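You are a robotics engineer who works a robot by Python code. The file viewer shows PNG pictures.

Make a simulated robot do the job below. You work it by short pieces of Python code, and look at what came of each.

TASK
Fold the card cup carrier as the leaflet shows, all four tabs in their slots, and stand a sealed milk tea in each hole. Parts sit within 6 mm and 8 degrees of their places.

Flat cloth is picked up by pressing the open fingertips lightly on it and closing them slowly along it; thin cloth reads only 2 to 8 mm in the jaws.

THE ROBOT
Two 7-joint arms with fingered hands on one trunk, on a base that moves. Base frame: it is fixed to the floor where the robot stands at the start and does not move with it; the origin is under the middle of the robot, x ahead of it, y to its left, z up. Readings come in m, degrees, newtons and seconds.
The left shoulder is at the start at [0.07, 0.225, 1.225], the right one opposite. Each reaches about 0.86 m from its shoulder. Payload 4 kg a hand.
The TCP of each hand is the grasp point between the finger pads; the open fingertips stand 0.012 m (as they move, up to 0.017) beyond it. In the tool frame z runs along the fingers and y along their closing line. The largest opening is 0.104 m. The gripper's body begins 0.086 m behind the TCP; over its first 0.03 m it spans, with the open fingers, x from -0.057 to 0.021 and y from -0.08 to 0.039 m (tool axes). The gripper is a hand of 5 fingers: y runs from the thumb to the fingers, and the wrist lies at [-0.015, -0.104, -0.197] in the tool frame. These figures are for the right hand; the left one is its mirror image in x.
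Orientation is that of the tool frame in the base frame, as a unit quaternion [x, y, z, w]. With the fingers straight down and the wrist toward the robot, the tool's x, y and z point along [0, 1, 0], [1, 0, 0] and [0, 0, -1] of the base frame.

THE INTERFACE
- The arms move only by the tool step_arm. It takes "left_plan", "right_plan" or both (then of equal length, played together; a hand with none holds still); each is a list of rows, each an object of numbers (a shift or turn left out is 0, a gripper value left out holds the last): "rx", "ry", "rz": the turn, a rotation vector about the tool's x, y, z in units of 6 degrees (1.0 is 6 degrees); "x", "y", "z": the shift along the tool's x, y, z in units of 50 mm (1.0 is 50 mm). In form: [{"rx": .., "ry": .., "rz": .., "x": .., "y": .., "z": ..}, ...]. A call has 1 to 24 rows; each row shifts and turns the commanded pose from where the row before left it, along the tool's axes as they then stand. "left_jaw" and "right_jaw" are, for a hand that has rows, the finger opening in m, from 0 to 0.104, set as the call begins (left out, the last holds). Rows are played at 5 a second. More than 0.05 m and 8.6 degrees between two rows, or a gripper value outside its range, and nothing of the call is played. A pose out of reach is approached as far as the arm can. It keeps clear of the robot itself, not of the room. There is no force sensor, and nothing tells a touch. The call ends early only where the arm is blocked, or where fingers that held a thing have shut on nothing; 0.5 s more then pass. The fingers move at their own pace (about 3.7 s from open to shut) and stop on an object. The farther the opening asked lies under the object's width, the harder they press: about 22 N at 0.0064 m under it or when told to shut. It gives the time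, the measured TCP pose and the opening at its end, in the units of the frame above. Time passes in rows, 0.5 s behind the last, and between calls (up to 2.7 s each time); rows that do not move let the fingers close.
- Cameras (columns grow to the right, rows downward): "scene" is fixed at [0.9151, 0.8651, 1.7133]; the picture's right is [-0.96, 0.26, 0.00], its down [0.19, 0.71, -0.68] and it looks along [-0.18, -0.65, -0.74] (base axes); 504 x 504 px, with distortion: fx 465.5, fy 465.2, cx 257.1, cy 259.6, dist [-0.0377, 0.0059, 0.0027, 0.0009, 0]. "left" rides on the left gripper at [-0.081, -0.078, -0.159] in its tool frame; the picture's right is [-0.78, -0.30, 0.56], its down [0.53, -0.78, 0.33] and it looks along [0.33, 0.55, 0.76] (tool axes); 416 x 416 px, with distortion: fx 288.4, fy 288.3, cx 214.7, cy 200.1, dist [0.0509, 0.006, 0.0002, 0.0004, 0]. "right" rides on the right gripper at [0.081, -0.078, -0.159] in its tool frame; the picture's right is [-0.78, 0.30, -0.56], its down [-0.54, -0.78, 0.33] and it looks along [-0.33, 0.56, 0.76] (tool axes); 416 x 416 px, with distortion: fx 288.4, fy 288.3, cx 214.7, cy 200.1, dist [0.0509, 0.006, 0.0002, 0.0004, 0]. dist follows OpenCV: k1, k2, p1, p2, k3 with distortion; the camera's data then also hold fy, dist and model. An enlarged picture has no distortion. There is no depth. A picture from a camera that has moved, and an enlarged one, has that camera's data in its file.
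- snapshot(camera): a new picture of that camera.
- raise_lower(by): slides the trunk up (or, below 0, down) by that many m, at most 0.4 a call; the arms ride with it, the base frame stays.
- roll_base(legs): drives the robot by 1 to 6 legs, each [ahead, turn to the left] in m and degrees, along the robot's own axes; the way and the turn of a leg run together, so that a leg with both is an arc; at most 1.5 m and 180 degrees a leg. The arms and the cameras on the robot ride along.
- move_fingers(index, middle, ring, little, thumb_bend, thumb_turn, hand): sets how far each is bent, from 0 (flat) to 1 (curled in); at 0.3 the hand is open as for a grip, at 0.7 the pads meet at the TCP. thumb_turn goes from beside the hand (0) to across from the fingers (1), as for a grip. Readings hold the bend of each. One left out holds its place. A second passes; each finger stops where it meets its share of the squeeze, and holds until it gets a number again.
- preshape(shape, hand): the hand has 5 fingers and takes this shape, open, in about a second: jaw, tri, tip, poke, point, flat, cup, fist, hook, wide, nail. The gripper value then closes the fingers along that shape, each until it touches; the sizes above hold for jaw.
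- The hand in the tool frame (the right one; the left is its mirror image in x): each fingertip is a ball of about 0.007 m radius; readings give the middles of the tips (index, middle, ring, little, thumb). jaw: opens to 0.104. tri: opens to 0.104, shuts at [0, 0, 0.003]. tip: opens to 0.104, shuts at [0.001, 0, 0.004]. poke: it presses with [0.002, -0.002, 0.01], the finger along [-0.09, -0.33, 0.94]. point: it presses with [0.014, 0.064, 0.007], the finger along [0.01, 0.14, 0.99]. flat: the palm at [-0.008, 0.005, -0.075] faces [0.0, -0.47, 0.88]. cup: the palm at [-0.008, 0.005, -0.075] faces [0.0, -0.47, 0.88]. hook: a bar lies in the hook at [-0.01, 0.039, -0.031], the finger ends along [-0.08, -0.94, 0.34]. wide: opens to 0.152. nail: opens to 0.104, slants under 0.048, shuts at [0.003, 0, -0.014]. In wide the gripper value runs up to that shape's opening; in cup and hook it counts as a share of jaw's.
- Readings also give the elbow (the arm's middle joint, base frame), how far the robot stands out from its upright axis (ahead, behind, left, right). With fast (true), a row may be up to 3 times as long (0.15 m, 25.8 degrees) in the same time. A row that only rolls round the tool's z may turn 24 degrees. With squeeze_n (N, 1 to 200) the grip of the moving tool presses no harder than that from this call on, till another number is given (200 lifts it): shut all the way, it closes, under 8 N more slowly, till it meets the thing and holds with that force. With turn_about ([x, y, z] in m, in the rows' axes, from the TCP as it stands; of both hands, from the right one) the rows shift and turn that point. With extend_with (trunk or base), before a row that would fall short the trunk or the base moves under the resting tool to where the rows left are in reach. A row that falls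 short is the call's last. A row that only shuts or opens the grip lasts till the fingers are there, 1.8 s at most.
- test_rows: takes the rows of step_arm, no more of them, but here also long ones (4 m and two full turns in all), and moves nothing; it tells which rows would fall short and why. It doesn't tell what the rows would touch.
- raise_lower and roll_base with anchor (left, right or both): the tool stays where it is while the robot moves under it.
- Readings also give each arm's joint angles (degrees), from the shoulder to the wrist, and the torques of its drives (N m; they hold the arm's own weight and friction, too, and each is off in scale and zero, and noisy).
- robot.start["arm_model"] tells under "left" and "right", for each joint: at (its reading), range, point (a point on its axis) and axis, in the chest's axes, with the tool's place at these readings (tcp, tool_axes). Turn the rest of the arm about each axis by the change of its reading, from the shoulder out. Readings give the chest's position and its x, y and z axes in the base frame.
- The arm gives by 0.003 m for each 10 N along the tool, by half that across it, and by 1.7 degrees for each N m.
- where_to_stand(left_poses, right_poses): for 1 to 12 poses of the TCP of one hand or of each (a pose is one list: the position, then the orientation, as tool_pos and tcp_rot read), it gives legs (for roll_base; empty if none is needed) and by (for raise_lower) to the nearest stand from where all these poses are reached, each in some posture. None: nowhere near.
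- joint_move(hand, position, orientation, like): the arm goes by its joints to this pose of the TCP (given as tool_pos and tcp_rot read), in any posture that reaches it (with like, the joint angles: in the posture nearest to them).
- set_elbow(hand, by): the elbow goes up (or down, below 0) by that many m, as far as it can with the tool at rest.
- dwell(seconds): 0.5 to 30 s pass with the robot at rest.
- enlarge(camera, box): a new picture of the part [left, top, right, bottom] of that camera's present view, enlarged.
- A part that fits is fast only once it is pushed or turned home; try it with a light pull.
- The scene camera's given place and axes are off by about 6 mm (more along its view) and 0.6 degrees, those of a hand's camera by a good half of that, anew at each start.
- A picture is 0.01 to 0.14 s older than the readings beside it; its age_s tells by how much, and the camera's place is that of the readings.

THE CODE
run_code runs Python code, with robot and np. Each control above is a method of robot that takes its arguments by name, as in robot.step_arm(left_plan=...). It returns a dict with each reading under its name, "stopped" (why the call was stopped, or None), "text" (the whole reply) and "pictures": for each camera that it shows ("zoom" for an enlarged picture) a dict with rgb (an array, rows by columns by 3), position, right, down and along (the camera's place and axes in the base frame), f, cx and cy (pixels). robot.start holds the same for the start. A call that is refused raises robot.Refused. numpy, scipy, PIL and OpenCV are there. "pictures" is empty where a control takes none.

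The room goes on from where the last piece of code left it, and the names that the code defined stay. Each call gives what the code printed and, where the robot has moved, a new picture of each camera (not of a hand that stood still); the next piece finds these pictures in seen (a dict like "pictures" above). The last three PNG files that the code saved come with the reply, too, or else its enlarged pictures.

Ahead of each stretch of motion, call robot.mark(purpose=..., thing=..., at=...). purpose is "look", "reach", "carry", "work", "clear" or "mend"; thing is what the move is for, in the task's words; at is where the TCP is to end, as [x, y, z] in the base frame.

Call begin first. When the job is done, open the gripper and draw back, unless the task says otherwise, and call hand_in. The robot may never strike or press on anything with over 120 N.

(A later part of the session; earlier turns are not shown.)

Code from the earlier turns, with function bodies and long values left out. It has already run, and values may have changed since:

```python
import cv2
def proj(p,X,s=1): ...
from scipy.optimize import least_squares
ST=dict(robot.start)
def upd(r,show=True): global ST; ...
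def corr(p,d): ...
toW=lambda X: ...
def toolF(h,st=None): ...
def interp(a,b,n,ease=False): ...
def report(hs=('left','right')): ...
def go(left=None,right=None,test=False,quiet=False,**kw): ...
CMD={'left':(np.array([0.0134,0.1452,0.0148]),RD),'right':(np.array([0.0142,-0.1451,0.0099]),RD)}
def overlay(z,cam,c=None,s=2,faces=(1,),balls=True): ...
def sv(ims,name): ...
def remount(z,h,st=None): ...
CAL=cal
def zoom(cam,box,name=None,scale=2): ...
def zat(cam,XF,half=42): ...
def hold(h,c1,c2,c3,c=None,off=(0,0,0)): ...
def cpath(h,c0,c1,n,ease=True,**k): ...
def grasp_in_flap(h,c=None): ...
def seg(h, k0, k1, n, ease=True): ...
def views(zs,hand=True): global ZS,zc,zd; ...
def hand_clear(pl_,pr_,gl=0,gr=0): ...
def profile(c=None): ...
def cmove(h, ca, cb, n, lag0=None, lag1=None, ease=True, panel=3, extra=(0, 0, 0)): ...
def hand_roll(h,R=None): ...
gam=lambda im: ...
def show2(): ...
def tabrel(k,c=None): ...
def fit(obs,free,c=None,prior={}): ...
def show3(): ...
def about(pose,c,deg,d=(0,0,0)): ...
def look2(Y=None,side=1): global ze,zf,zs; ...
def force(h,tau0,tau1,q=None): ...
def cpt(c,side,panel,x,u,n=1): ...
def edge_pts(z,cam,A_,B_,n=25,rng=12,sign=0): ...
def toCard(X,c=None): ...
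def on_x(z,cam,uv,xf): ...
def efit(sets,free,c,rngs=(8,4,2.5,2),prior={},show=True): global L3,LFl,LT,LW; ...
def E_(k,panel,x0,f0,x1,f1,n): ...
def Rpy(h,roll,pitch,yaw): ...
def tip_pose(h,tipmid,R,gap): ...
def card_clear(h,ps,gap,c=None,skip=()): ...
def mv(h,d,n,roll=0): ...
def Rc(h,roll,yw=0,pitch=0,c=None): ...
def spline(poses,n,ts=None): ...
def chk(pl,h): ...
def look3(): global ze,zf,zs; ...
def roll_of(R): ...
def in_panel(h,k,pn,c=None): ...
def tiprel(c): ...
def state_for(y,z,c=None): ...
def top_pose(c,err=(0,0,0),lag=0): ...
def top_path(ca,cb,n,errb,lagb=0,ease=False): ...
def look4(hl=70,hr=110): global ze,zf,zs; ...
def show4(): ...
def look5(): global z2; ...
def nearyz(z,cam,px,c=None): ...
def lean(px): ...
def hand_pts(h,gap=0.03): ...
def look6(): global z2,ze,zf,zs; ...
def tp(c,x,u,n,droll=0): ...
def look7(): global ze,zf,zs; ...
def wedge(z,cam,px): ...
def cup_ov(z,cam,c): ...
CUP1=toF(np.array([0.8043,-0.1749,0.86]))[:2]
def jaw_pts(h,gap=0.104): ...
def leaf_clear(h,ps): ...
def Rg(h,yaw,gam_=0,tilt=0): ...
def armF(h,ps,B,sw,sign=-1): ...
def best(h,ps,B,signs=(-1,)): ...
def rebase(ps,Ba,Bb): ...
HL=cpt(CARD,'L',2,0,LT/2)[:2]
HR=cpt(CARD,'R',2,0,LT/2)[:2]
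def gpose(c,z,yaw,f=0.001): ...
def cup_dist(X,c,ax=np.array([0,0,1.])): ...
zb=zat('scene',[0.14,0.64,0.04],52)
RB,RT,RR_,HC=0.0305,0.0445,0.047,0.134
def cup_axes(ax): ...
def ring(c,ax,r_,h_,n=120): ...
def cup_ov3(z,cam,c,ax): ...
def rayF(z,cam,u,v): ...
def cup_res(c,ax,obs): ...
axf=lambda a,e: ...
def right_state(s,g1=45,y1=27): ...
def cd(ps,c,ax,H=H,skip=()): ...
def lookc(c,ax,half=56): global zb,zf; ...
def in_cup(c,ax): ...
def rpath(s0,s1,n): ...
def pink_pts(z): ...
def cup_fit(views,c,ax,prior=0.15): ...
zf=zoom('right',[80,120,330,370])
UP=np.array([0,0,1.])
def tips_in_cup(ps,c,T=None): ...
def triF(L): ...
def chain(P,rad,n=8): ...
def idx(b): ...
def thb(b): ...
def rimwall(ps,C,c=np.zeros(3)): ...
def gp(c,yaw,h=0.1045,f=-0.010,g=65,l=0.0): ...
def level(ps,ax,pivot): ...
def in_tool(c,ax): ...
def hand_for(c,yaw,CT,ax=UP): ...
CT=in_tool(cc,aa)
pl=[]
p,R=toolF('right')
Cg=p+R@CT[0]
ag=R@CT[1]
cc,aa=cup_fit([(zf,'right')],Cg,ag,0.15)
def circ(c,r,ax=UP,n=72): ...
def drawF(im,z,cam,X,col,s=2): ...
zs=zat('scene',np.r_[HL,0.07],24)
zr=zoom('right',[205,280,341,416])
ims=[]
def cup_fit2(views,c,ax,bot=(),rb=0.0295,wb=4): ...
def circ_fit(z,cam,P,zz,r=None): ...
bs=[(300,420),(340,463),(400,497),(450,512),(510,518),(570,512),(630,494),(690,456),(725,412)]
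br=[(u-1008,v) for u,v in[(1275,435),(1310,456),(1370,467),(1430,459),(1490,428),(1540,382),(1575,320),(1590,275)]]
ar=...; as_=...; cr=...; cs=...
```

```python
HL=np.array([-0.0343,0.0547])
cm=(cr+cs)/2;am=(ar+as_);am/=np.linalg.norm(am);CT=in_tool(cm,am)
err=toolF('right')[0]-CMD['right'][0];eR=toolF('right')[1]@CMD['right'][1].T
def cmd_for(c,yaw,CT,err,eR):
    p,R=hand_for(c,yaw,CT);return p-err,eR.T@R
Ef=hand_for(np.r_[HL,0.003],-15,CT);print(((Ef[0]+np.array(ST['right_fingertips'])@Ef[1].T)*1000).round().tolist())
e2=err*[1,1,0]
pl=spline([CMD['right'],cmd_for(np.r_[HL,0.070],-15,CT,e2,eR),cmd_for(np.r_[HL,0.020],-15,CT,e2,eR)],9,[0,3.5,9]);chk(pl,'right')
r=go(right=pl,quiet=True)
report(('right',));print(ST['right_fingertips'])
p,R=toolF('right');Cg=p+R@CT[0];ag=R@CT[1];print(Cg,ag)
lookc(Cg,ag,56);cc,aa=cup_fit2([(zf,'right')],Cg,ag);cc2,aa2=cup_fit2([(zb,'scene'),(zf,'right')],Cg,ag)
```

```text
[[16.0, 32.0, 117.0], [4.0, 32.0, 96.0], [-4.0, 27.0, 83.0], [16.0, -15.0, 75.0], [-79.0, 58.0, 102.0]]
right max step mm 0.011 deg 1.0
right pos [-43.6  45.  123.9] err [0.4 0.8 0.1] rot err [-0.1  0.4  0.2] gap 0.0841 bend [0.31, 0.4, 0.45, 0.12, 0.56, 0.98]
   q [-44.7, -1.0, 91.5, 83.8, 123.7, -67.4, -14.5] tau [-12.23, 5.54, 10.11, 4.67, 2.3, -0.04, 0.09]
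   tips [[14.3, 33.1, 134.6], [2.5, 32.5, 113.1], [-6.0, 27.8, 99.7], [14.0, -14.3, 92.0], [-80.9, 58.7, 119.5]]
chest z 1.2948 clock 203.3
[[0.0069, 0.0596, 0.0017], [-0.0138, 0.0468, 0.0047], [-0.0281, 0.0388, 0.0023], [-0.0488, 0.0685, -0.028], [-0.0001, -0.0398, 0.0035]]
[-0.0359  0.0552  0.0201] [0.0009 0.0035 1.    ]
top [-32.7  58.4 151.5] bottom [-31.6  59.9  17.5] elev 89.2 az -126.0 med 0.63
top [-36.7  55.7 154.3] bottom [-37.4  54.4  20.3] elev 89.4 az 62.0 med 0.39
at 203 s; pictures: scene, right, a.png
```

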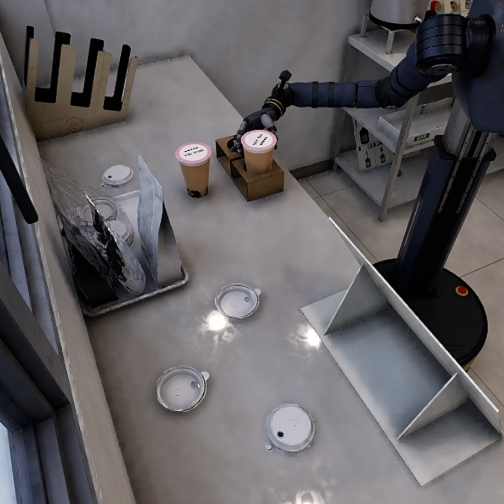

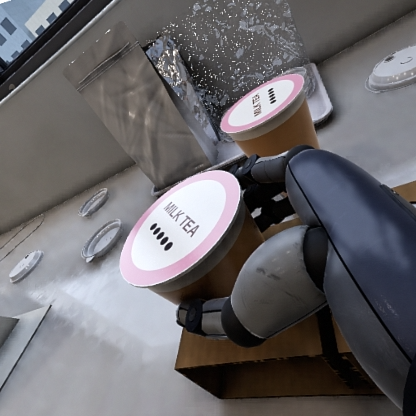

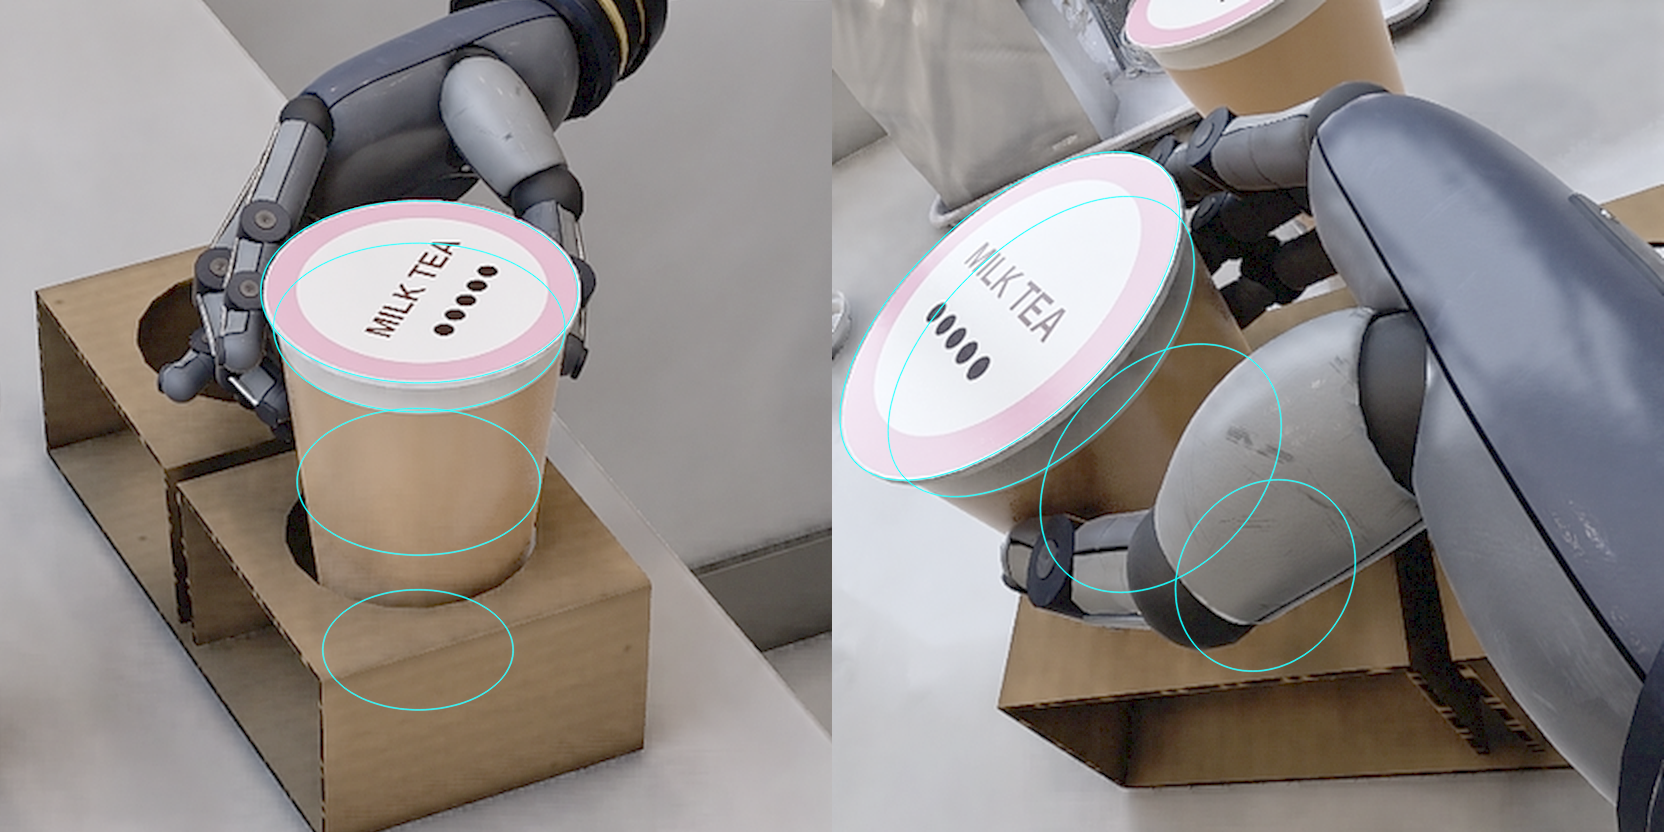

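```python
p0,R0=CMD['right']
pl=[(p0+np.array(d)/1000,R0) for d in([1.2,-0.3,-4],[2.2,-0.5,-9],[2.2,-0.5,-13],[2.2,-0.5,-16],[2.2,-0.5,-18])]
r=go(right=pl,quiet=True)
report(('right',));print(ST['right_fingertips'])
p,R=toolF('right');Cg=p+R@CT[0];ag=R@CT[1];print(Cg,ag)
lookc(Cg,ag,56);cc2,aa2=cup_fit2([(zb,'scene'),(zf,'right')],Cg,ag)
```

```text
right pos [-41.5  44.6 107.7] err [0.3 0.8 1.9] rot err [0.  0.4 0.4] gap 0.0841 bend [0.31, 0.4, 0.45, 0.12, 0.56, 0.98]
   q [-43.2, 0.0, 91.0, 80.7, 123.4, -68.1, -17.0] tau [-10.77, 6.02, 8.41, 3.83, 1.78, -0.11, -0.06]
   tips [[16.3, 32.7, 118.4], [4.6, 32.1, 96.9], [-3.9, 27.4, 83.4], [16.2, -14.6, 75.7], [-79.0, 57.6, 104.8]]
chest z 1.2949 clock 204.6
[[0.0069, 0.0596, 0.0017], [-0.0138, 0.0468, 0.0047], [-0.0281, 0.0388, 0.0023], [-0.0488, 0.0685, -0.028], [0.0011, -0.0397, 0.0025]]
[-0.0339  0.0549  0.0039] [0.0008 0.0016 1.    ]
top [-33.9  55.5 137.9] bottom [-34.8  55.3   3.9] elev 89.6 az 15.2 med 0.43
at 205 s; pictures: scene, right, a.png
```

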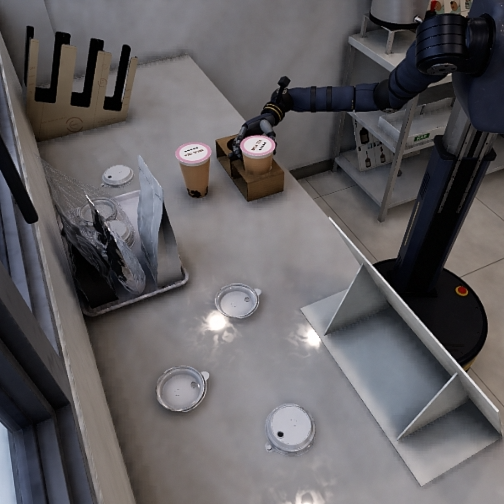

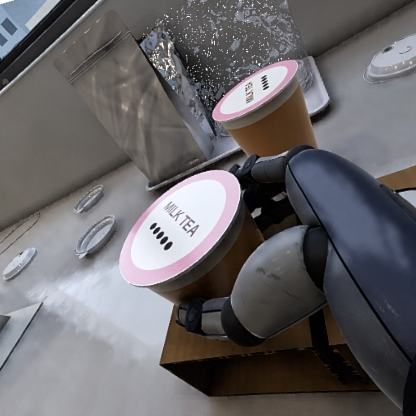

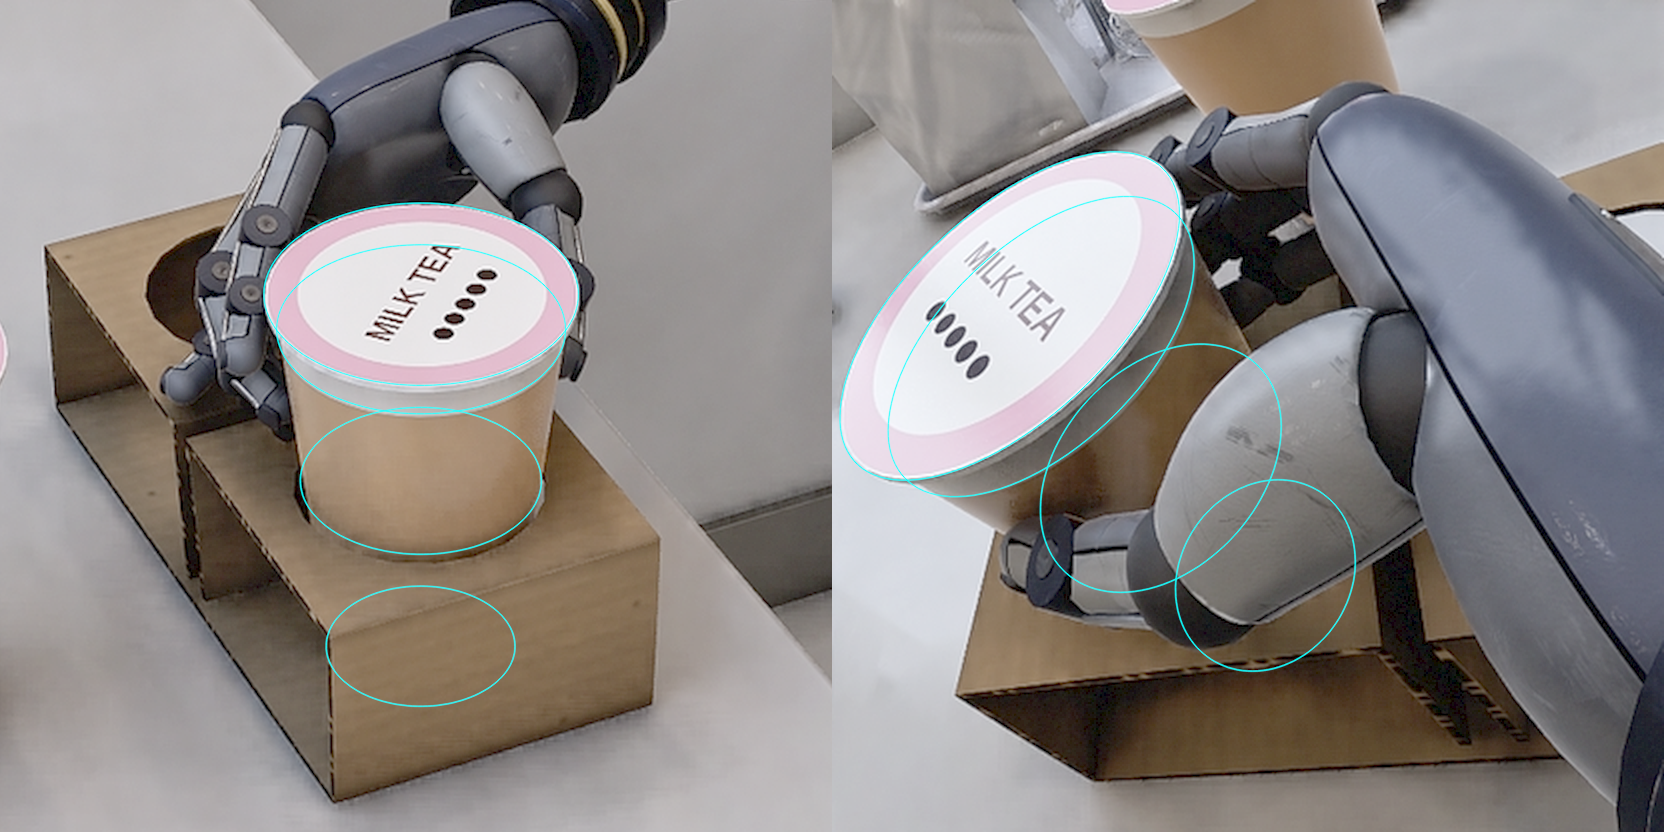

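```python
robot.mark(purpose='clear',thing='sealed milk tea',at=toW(np.array([-0.058,-0.02,0.118])).tolist())
r=upd(robot.move_fingers(index=.2,middle=.26,ring=.26,thumb_bend=.2,thumb_turn=1,hand='right'),False)
report(('right',));print(ST['right_fingertips'])
CL=np.r_[HL,0.003];in_cup(CL,UP)
lookc(CL,UP,56);cc2,aa2=cup_fit2([(zb,'scene'),(zf,'right')],CL,UP)
C1=np.r_[CUP1,0.0005]
za=zat('scene',C1+[0,0,0.09],40);z1=zoom('right',[195,40,325,170])
_=cup_fit2([(za,'scene'),(z1,'right')],C1,UP)
sv([gam(cup_ov3(za,'scene',C1,UP))[88:920,88:920],gam(cup_ov3(z1,'right',C1,UP))],'b.png')
```

```text
right pos [-40.5  46.7 105.5] err [ 1.3  3.  -0.3] rot err [-0.   0.2  0.3] gap 0.1246 bend [0.19, 0.26, 0.26, 0.12, 0.21, 0.97]
   q [-43.0, 0.0, 90.9, 80.5, 123.3, -68.0, -17.2] tau [-11.39, 4.56, 7.62, 3.33, 1.04, -0.01, -0.17]
   tips [[28.1, 27.1, 120.6], [24.0, 28.0, 98.3], [20.7, 18.4, 84.5], [17.2, -12.5, 73.8], [-104.7, 63.2, 101.3]]
chest z 1.2944 clock 206.6
[[0.0085, 0.0724, -0.0037], [-0.0124, 0.0664, 0.003], [-0.0286, 0.0646, -0.0023], [-0.0488, 0.0685, -0.028], [0.0009, -0.0663, -0.0014]]
tips (h,lat,fwd,gap to wall) [[117.6, 67.5, -10.2, 18.2], [95.3, 63.3, -10.4, 16.5], [81.5, 62.6, -20.5, 19.7], [70.8, 67.4, -51.3, 39.7], [98.3, -70.1, -10.4, 22.9]]
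top [-34.3  55.6 137.7] bottom [-34.   54.5   3.7] elev 89.5 az 105.6 med 0.4
top [131.4   8.6 134.9] bottom [132.    8.7   0.9] elev 89.7 az -175.0 med 0.23
at 207 s; pictures: scene, right, a.png, b.png
```

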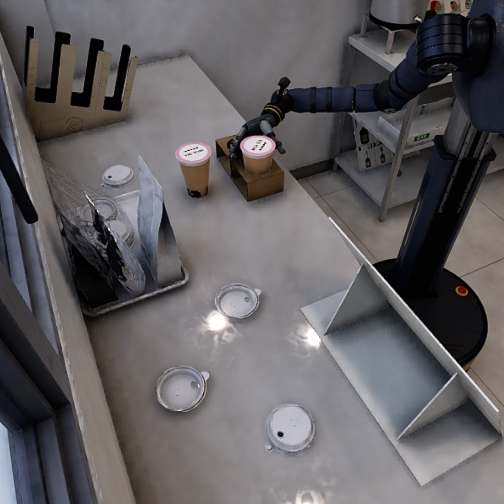

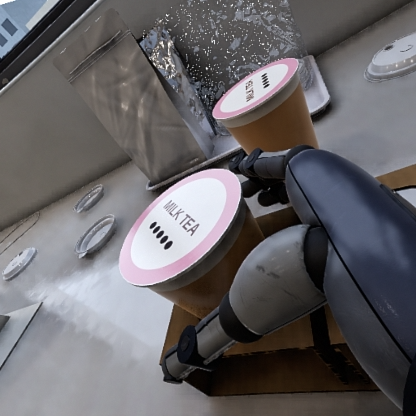

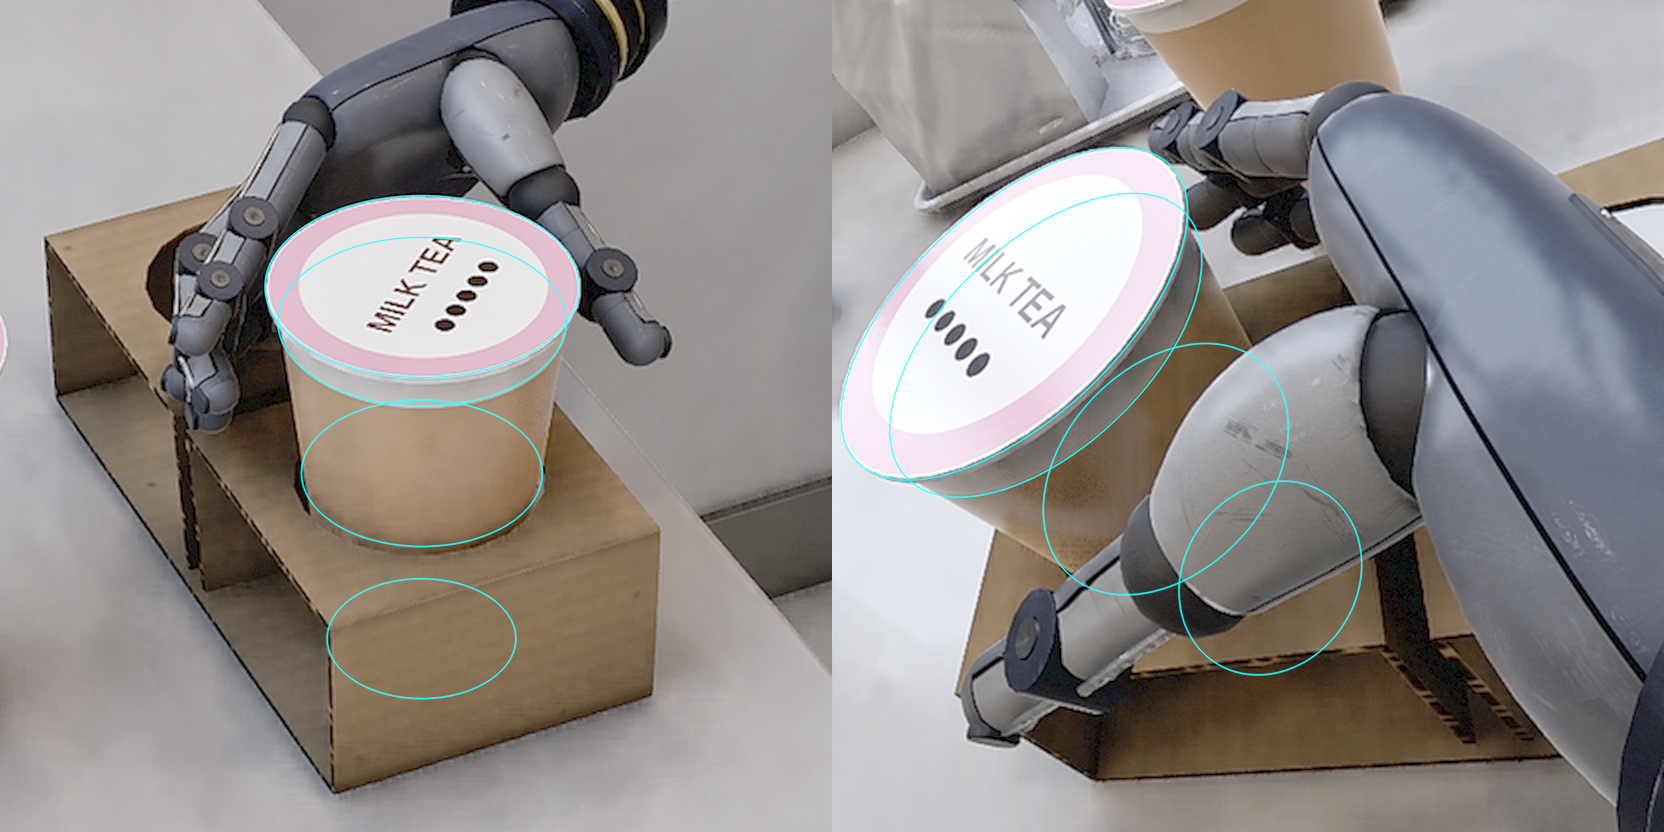

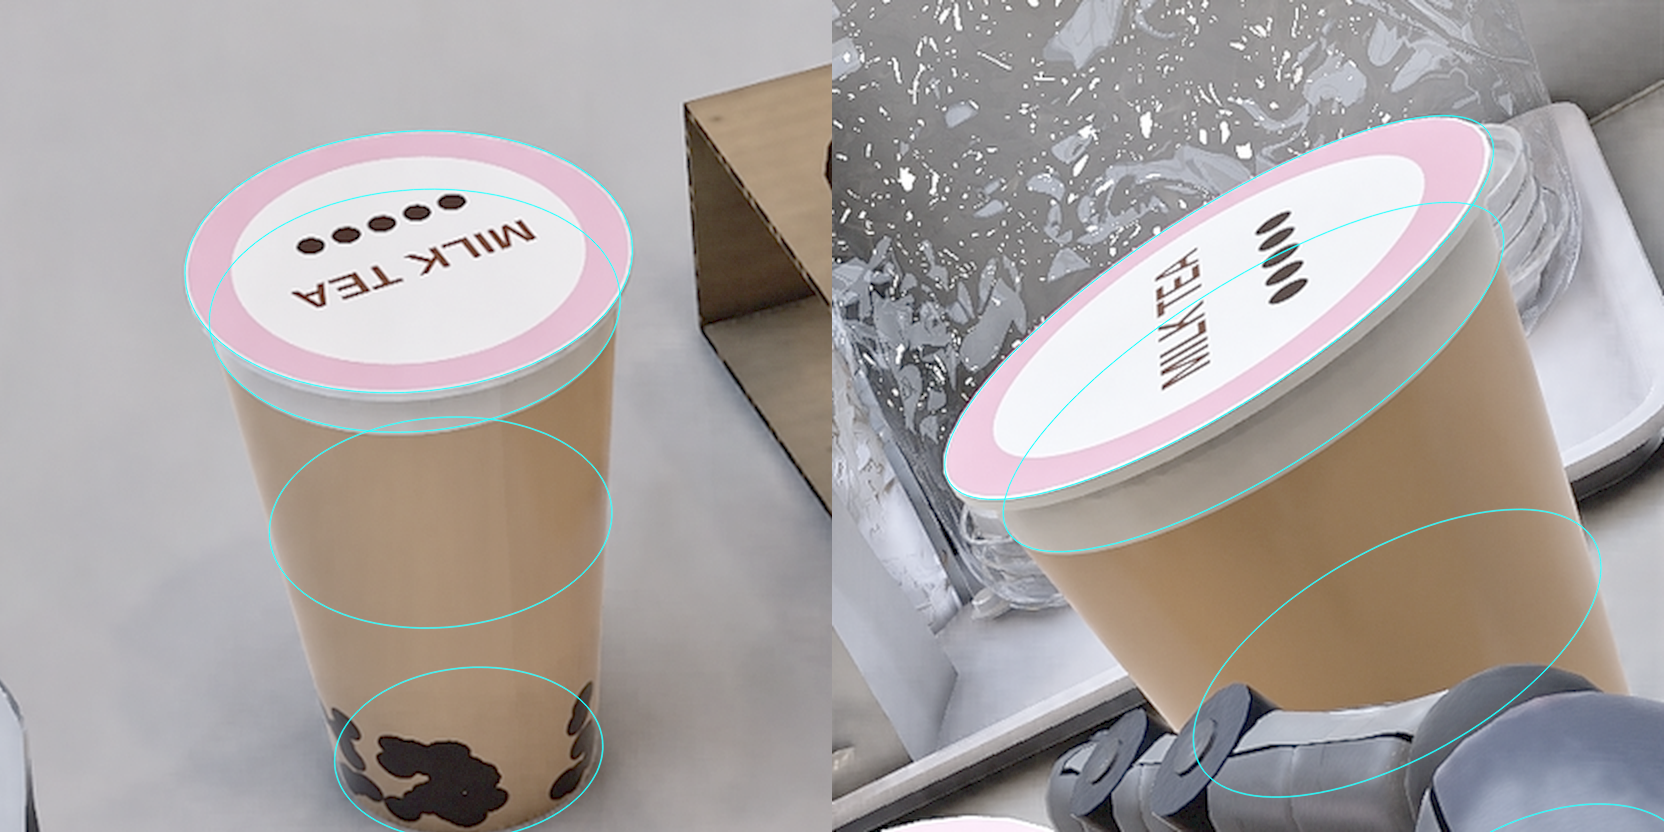

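```python
C1=np.array([0.1315,0.0085,0.0005])
def hand_now():
    T=np.array(ST['right_fingertips'])*1000
    bi=0.3-(T[0,1]-58.6)/130;bt=0.3+(T[4,1]+60)/130
    P=[idx(bi),thb(bt)]
    for t,m in((T[1],(-9,29,-78)),(T[2],(-28,27,-79)),(T[3],(-45,22,-82))):
        m=np.array(m,float);P.append(chain([t,(t+m)/2+[0,7,-3],m],[7,8,9.5]))
    return np.vstack(P+[jaw_pts('right',0.11)[12:]])
HN=hand_now()
def clr(ps,c,Hm=None):
    Hm=HN if Hm is None else Hm
    return round(float((cup_dist(ps[0]+Hm[:,:3]@ps[1].T,c)-Hm[:,3]).min())*1000)
def boxclr(ps,Hm=None):
    Hm=HN if Hm is None else Hm
    X=ps[0]+Hm[:,:3]@ps[1].T;d=np.maximum(np.abs(X-[-0.034,-0.005,0.0335])-[0.057,0.117,0.0335],0);return round(float((np.linalg.norm(d,axis=1)-Hm[:,3]).min())*1000)
YA=-25;E0=np.array([0.0008,0.002,0])
G1=gp(C1,YA,0.1065,-0.009,65,-0.001)
way=[CMD['right'],gp(CL,-17,0.120,-0.045,68),gp(CL,-19,0.126,-0.088,67,0.022),(np.array([0.030,-0.062,0.124]),Rg('right',-22,66)),gp(C1,YA,0.116,-0.078,65,-0.014),gp(C1,YA,0.109,-0.042,65,-0.001)]
way=[way[0]]+[(p-E0,R) for p,R in way[1:]]
pl=spline(way,14,[0,3,5.6,8,10.8,14]);chk(pl,'right')
for ps in pl:
    q=(ps[0]+E0,ps[1]);print((q[0]*1000).round(),clr(q,CL),clr(q,C1),boxclr(q))
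print(clr(G1,C1),clr(G1,CL),boxclr(G1))
r=go(right=pl+interp(pl[-1],G1,3),test=True)
```

```text
right max step mm 0.0355 deg 2.9
[-45.  37. 111.] 11 54 4
[-47.  25. 116.] 18 55 8
[-47.  12. 120.] 28 56 11
[-47.  -6. 123.] 33 60 14
[-44. -26. 126.] 40 66 17
[-37. -41. 126.] 45 69 18
[ -4. -55. 125.] 38 56 25
[ 30. -62. 124.] 38 47 42
[ 53. -61. 122.] 40 43 41
[ 74. -59. 118.] 46 42 43
[ 88. -56. 116.] 52 42 40
[ 99. -50. 113.] 55 40 39
[108. -40. 111.] 56 35 38
[113. -29. 109.] 54 27 38
8 55 42
every row is in reach
right fingertips at the last pose, as now bent (base frame): [[0.872, -0.199, 0.975], [0.865, -0.2, 0.954], [0.861, -0.21, 0.941], [0.857, -0.243, 0.933], [0.738, -0.164, 0.968]]
at 207 s; pictures: scene
```

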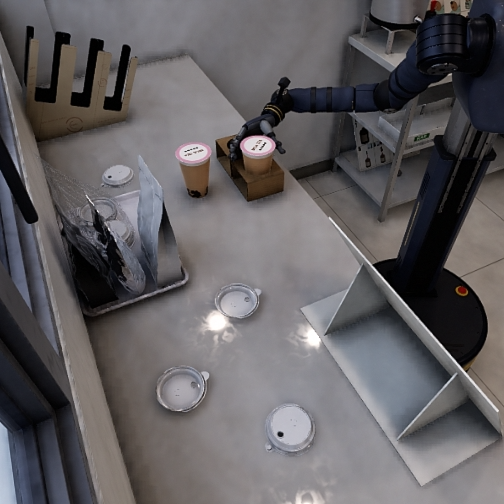

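```python
robot.mark(purpose='reach',thing='second sealed milk tea',at=toW(G1[0]).tolist())
r=go(right=pl,quiet=True)
report(('right',));in_cup(C1,UP)
zb=zat('scene',C1+0.085*UP,56);zf=zoom('right',[76,76,376,376])
sv([gam(cup_ov3(zb,'scene',C1,UP))[88:920,88:920],gam(cup_ov3(zf,'right',C1,UP))],'a.png')
cc2,aa2=cup_fit2([(zb,'scene'),(zf,'right')],C1,UP);cc,aa=cup_fit2([(zf,'right')],C1,UP)
```

```text
right pos [112.8 -27.8 111.5] err [0.8 3.3 2.5] rot err [0.4 0.2 0.6] gap 0.1256 bend [0.19, 0.26, 0.26, 0.12, 0.19, 0.97]
   q [-46.1, 25.9, 88.6, 54.5, 118.5, -57.7, -11.6] tau [-10.64, 9.02, 7.36, 2.93, 0.95, 0.08, -0.18]
   tips [[178.9, -57.5, 120.3], [172.2, -57.4, 98.6], [165.7, -67.2, 86.1], [156.1, -97.8, 78.5], [49.9, -0.0, 113.7]]
chest z 1.2931 clock 210.1
tips (h,lat,fwd,gap to wall) [[119.8, 70.4, -40.6, 31.0], [98.1, 64.3, -43.2, 29.5], [85.6, 62.4, -54.8, 36.5], [78.0, 66.3, -86.6, 63.3], [113.2, -70.8, -41.5, 32.5]]
top [131.8   9.3 135.5] bottom [132.4   9.    1.6] elev 89.7 az 151.5 med 0.35
top [132.3   9.3 135.2] bottom [132.2  10.7   1.2] elev 89.4 az -84.0 med 0.49
at 210 s; pictures: scene, right, a.png
```

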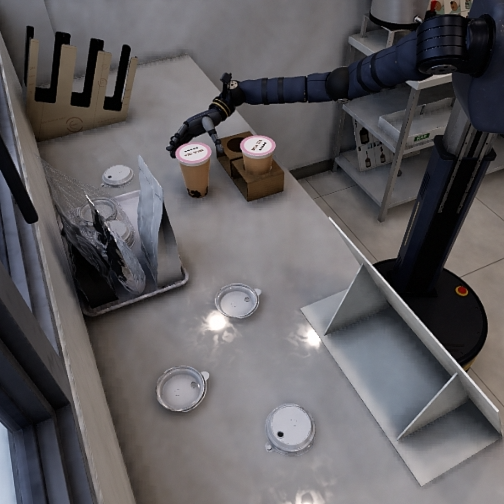

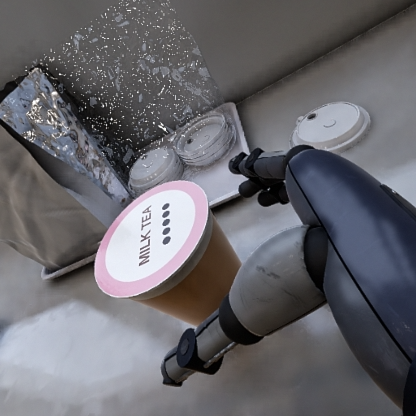

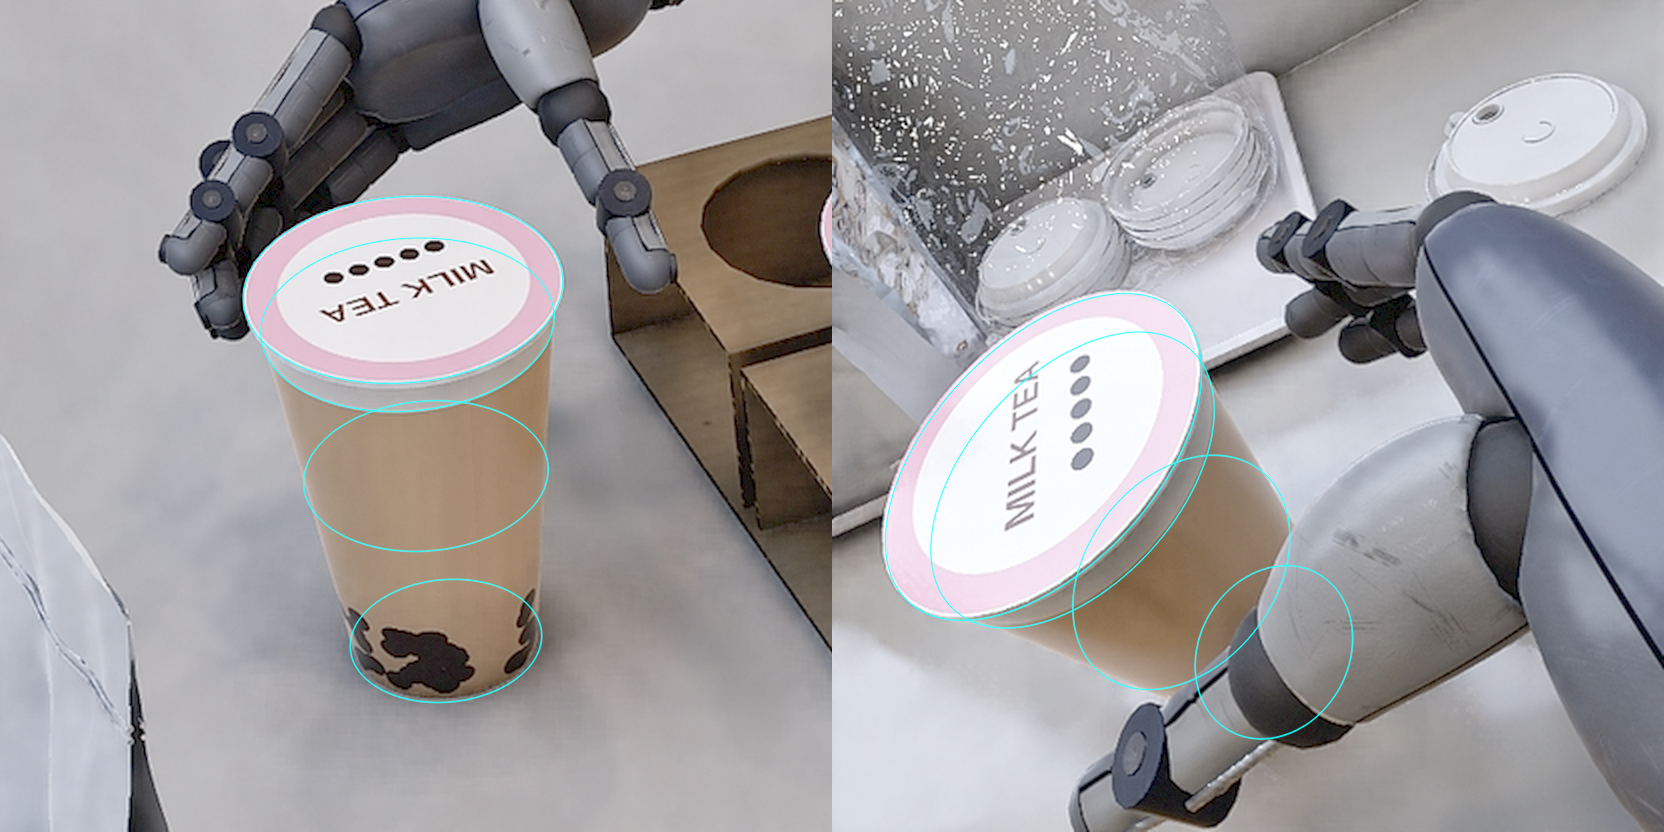

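```python
C1=np.array([0.132,0.0092,0.0005])
G1=gp(C1,YA,0.1055,-0.0095,65,-0.0025);tgt=(G1[0]-[0.0005,0.002,0.0005],G1[1])
pl=interp(CMD['right'],tgt,5,True);chk(pl,'right');print(clr(G1,C1))
r=go(right=pl,quiet=True)
report(('right',));in_cup(C1,UP)
lookc(C1,UP);cc,aa=cup_fit2([(zf,'right')],C1,UP);print(G1[0])
```

```text
right max step mm 0.0084 deg 0.0
7
right pos [125.    1.5 106.3] err [-0.2  1.9  1.3] rot err [0.4 0.1 0.4] gap 0.1256 bend [0.19, 0.26, 0.26, 0.12, 0.19, 0.97]
   q [-44.1, 24.7, 85.9, 60.0, 116.1, -53.3, -8.4] tau [-9.19, 8.82, 7.35, 3.15, 0.8, 0.23, -0.14]
   tips [[190.9, -28.4, 115.2], [184.3, -28.3, 93.5], [177.8, -38.1, 81.0], [168.1, -68.6, 73.4], [62.1, 29.5, 108.4]]
chest z 1.2931 clock 211.4
tips (h,lat,fwd,gap to wall) [[114.7, 69.3, -9.7, 20.2], [93.0, 63.2, -12.4, 16.9], [80.5, 61.3, -23.9, 19.7], [72.9, 65.2, -55.7, 40.5], [107.9, -72.0, -10.6, 23.7]]
top [132.2   8.1 134.6] bottom [132.6   9.7   0.6] elev 89.3 az -105.6 med 0.6
[0.1257 0.0016 0.1055]
at 211 s; pictures: scene, right, a.png
```

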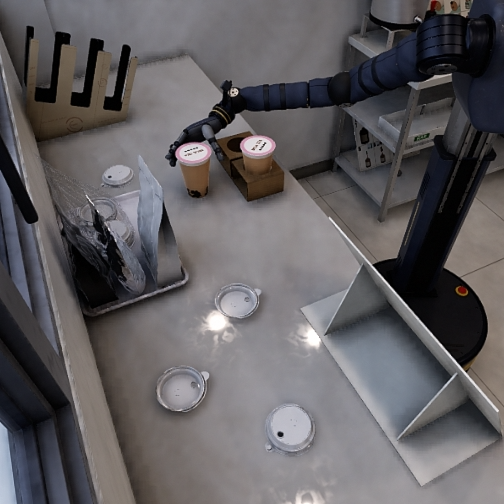

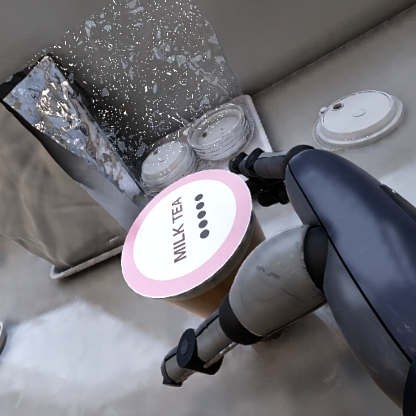

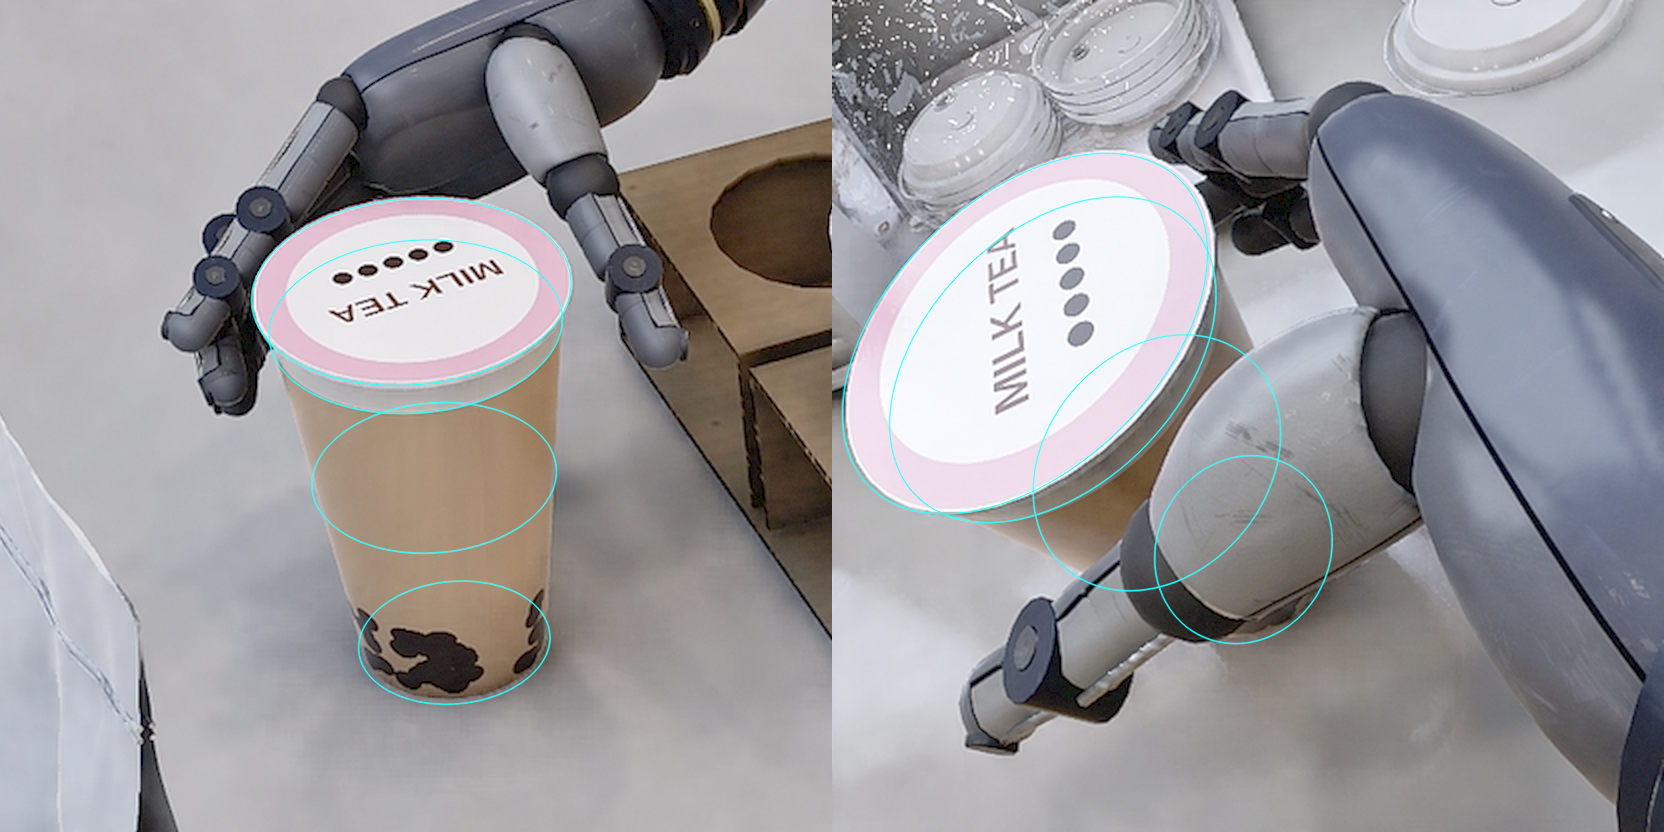

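```python
r=upd(robot.move_fingers(index=.44,middle=.46,ring=.49,thumb_bend=.50,thumb_turn=1,hand='right'),False)
report(('right',));print(ST['right_fingertips']);in_cup(C1,UP)
lookc(C1,UP);cc,aa=cup_fit2([(zf,'right')],C1,UP);cc2,aa2=cup_fit2([(zb,'scene'),(zf,'right')],C1,UP)
```

```text
right pos [125.2   1.1 105.8] err [-0.   1.4  0.8] rot err [0.4 0.1 0.4] gap 0.0819 bend [0.36, 0.41, 0.44, 0.12, 0.4, 0.99]
   q [-44.1, 24.7, 85.9, 59.9, 116.1, -53.3, -8.5] tau [-8.97, 8.91, 7.44, 3.74, 1.0, 0.05, -0.12]
   tips [[174.5, -14.3, 110.2], [165.1, -16.9, 93.0], [158.5, -25.5, 79.6], [168.3, -69.0, 72.9], [84.9, 22.0, 103.1]]
chest z 1.293 clock 212.7
[[0.007, 0.0512, 0.004], [-0.0113, 0.0438, 0.0055], [-0.0279, 0.0414, 0.0015], [-0.0488, 0.0685, -0.028], [-0.0017, -0.0454, 0.0033]]
tips (h,lat,fwd,gap to wall) [[109.7, 48.4, -3.7, -0.7], [92.5, 40.9, -9.9, -5.3], [79.1, 38.5, -20.5, -2.3], [72.4, 65.6, -56.1, 41.0], [102.6, -48.2, -7.9, 0.4]]
top [130.2   8.8 134.8] bottom [130.3  10.3   0.8] elev 89.4 az -94.2 med 0.66
top [129.9   9.  134.7] bottom [130.3   8.2   0.7] elev 89.6 az 120.6 med 0.47
at 213 s; pictures: scene, right, a.png
```

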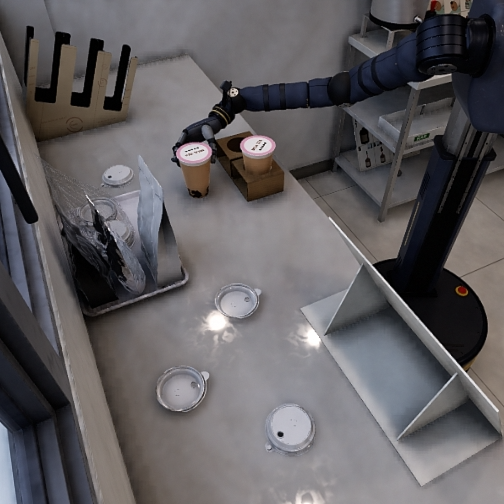

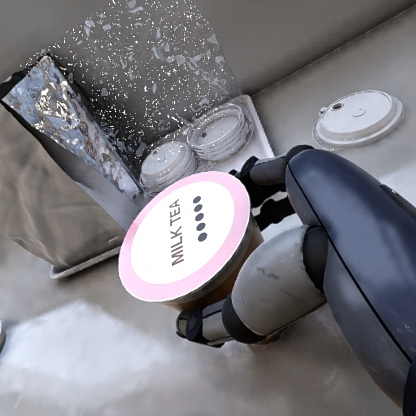

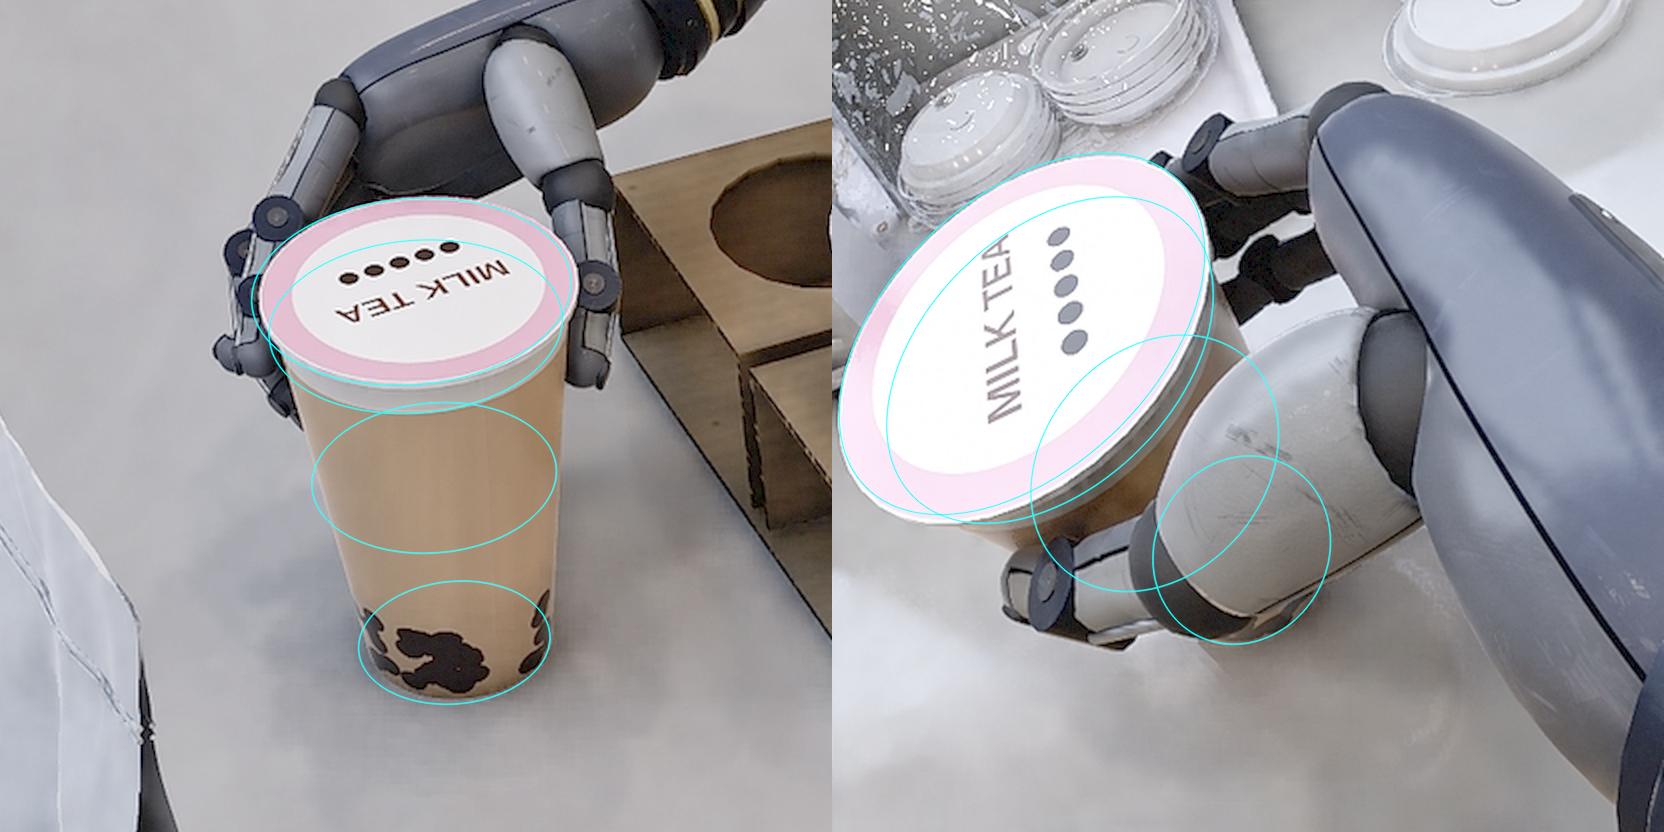

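```python
p0,R0=CMD['right']
robot.mark(purpose='carry',thing='second sealed milk tea',at=toW(gp(HR,-22,0.107)[0]).tolist())
pl=[(p0+np.array([0,dy,dz])/1000,R0) for dy,dz in((0,0),(0,0),(0,0),(0,2),(-1,7),(-3,16),(-6,26),(-9,35))]
r=go(right=pl,quiet=True)
report(('right',));print(ST['right_fingertips'])
Cg=np.array([0.132,0.0,0.0355])
lookc(Cg,UP);cc,aa=cup_fit2([(zf,'right')],Cg,UP);cc2,aa2=cup_fit2([(zb,'scene'),(zf,'right')],Cg,UP);in_cup(cc2,aa2)
```

```text
right pos [126.9  -7.2 143.7] err [1.6 2.1 3.7] rot err [0.3 0.1 0.5] gap 0.0614 bend [0.42, 0.46, 0.52, 0.12, 0.5, 1.0]
   q [-47.9, 25.1, 88.0, 63.0, 116.2, -53.7, -3.6] tau [-9.25, 8.83, 7.34, 3.07, 0.76, 0.2, -0.18]
   tips [[168.5, -20.0, 146.3], [160.2, -22.3, 130.7], [151.9, -30.0, 118.7], [170.1, -77.3, 110.8], [98.0, 7.1, 140.9]]
chest z 1.2935 clock 214.9
[[0.0049, 0.0432, 0.004], [-0.0116, 0.0366, 0.0055], [-0.0269, 0.0323, 0.001], [-0.0488, 0.0685, -0.028], [-0.0022, -0.0322, 0.0022]]
Traceback (most recent call last):
  File "code164", line 7, in <module>
    lookc(Cg,UP);cc,aa=cup_fit2([(zf,'right')],Cg,UP);cc2,aa2=cup_fit2([(zb,'scene'),(zf,'right')],Cg,UP);in_cup(cc2,aa2)
                       ~~~~~~~~^^^^^^^^^^^^^^^^^^^^^^
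  File "code156", line 4, in cup_fit2
    P=pink_pts(z);L=[rayF(z,cam,2*u,2*v) for u,v in P];O=L[0][0];D=np.array([l[1] for l in L])
                                                         ~^^^
IndexError: list index out of range
at 215 s; pictures: scene, right, a.png
```

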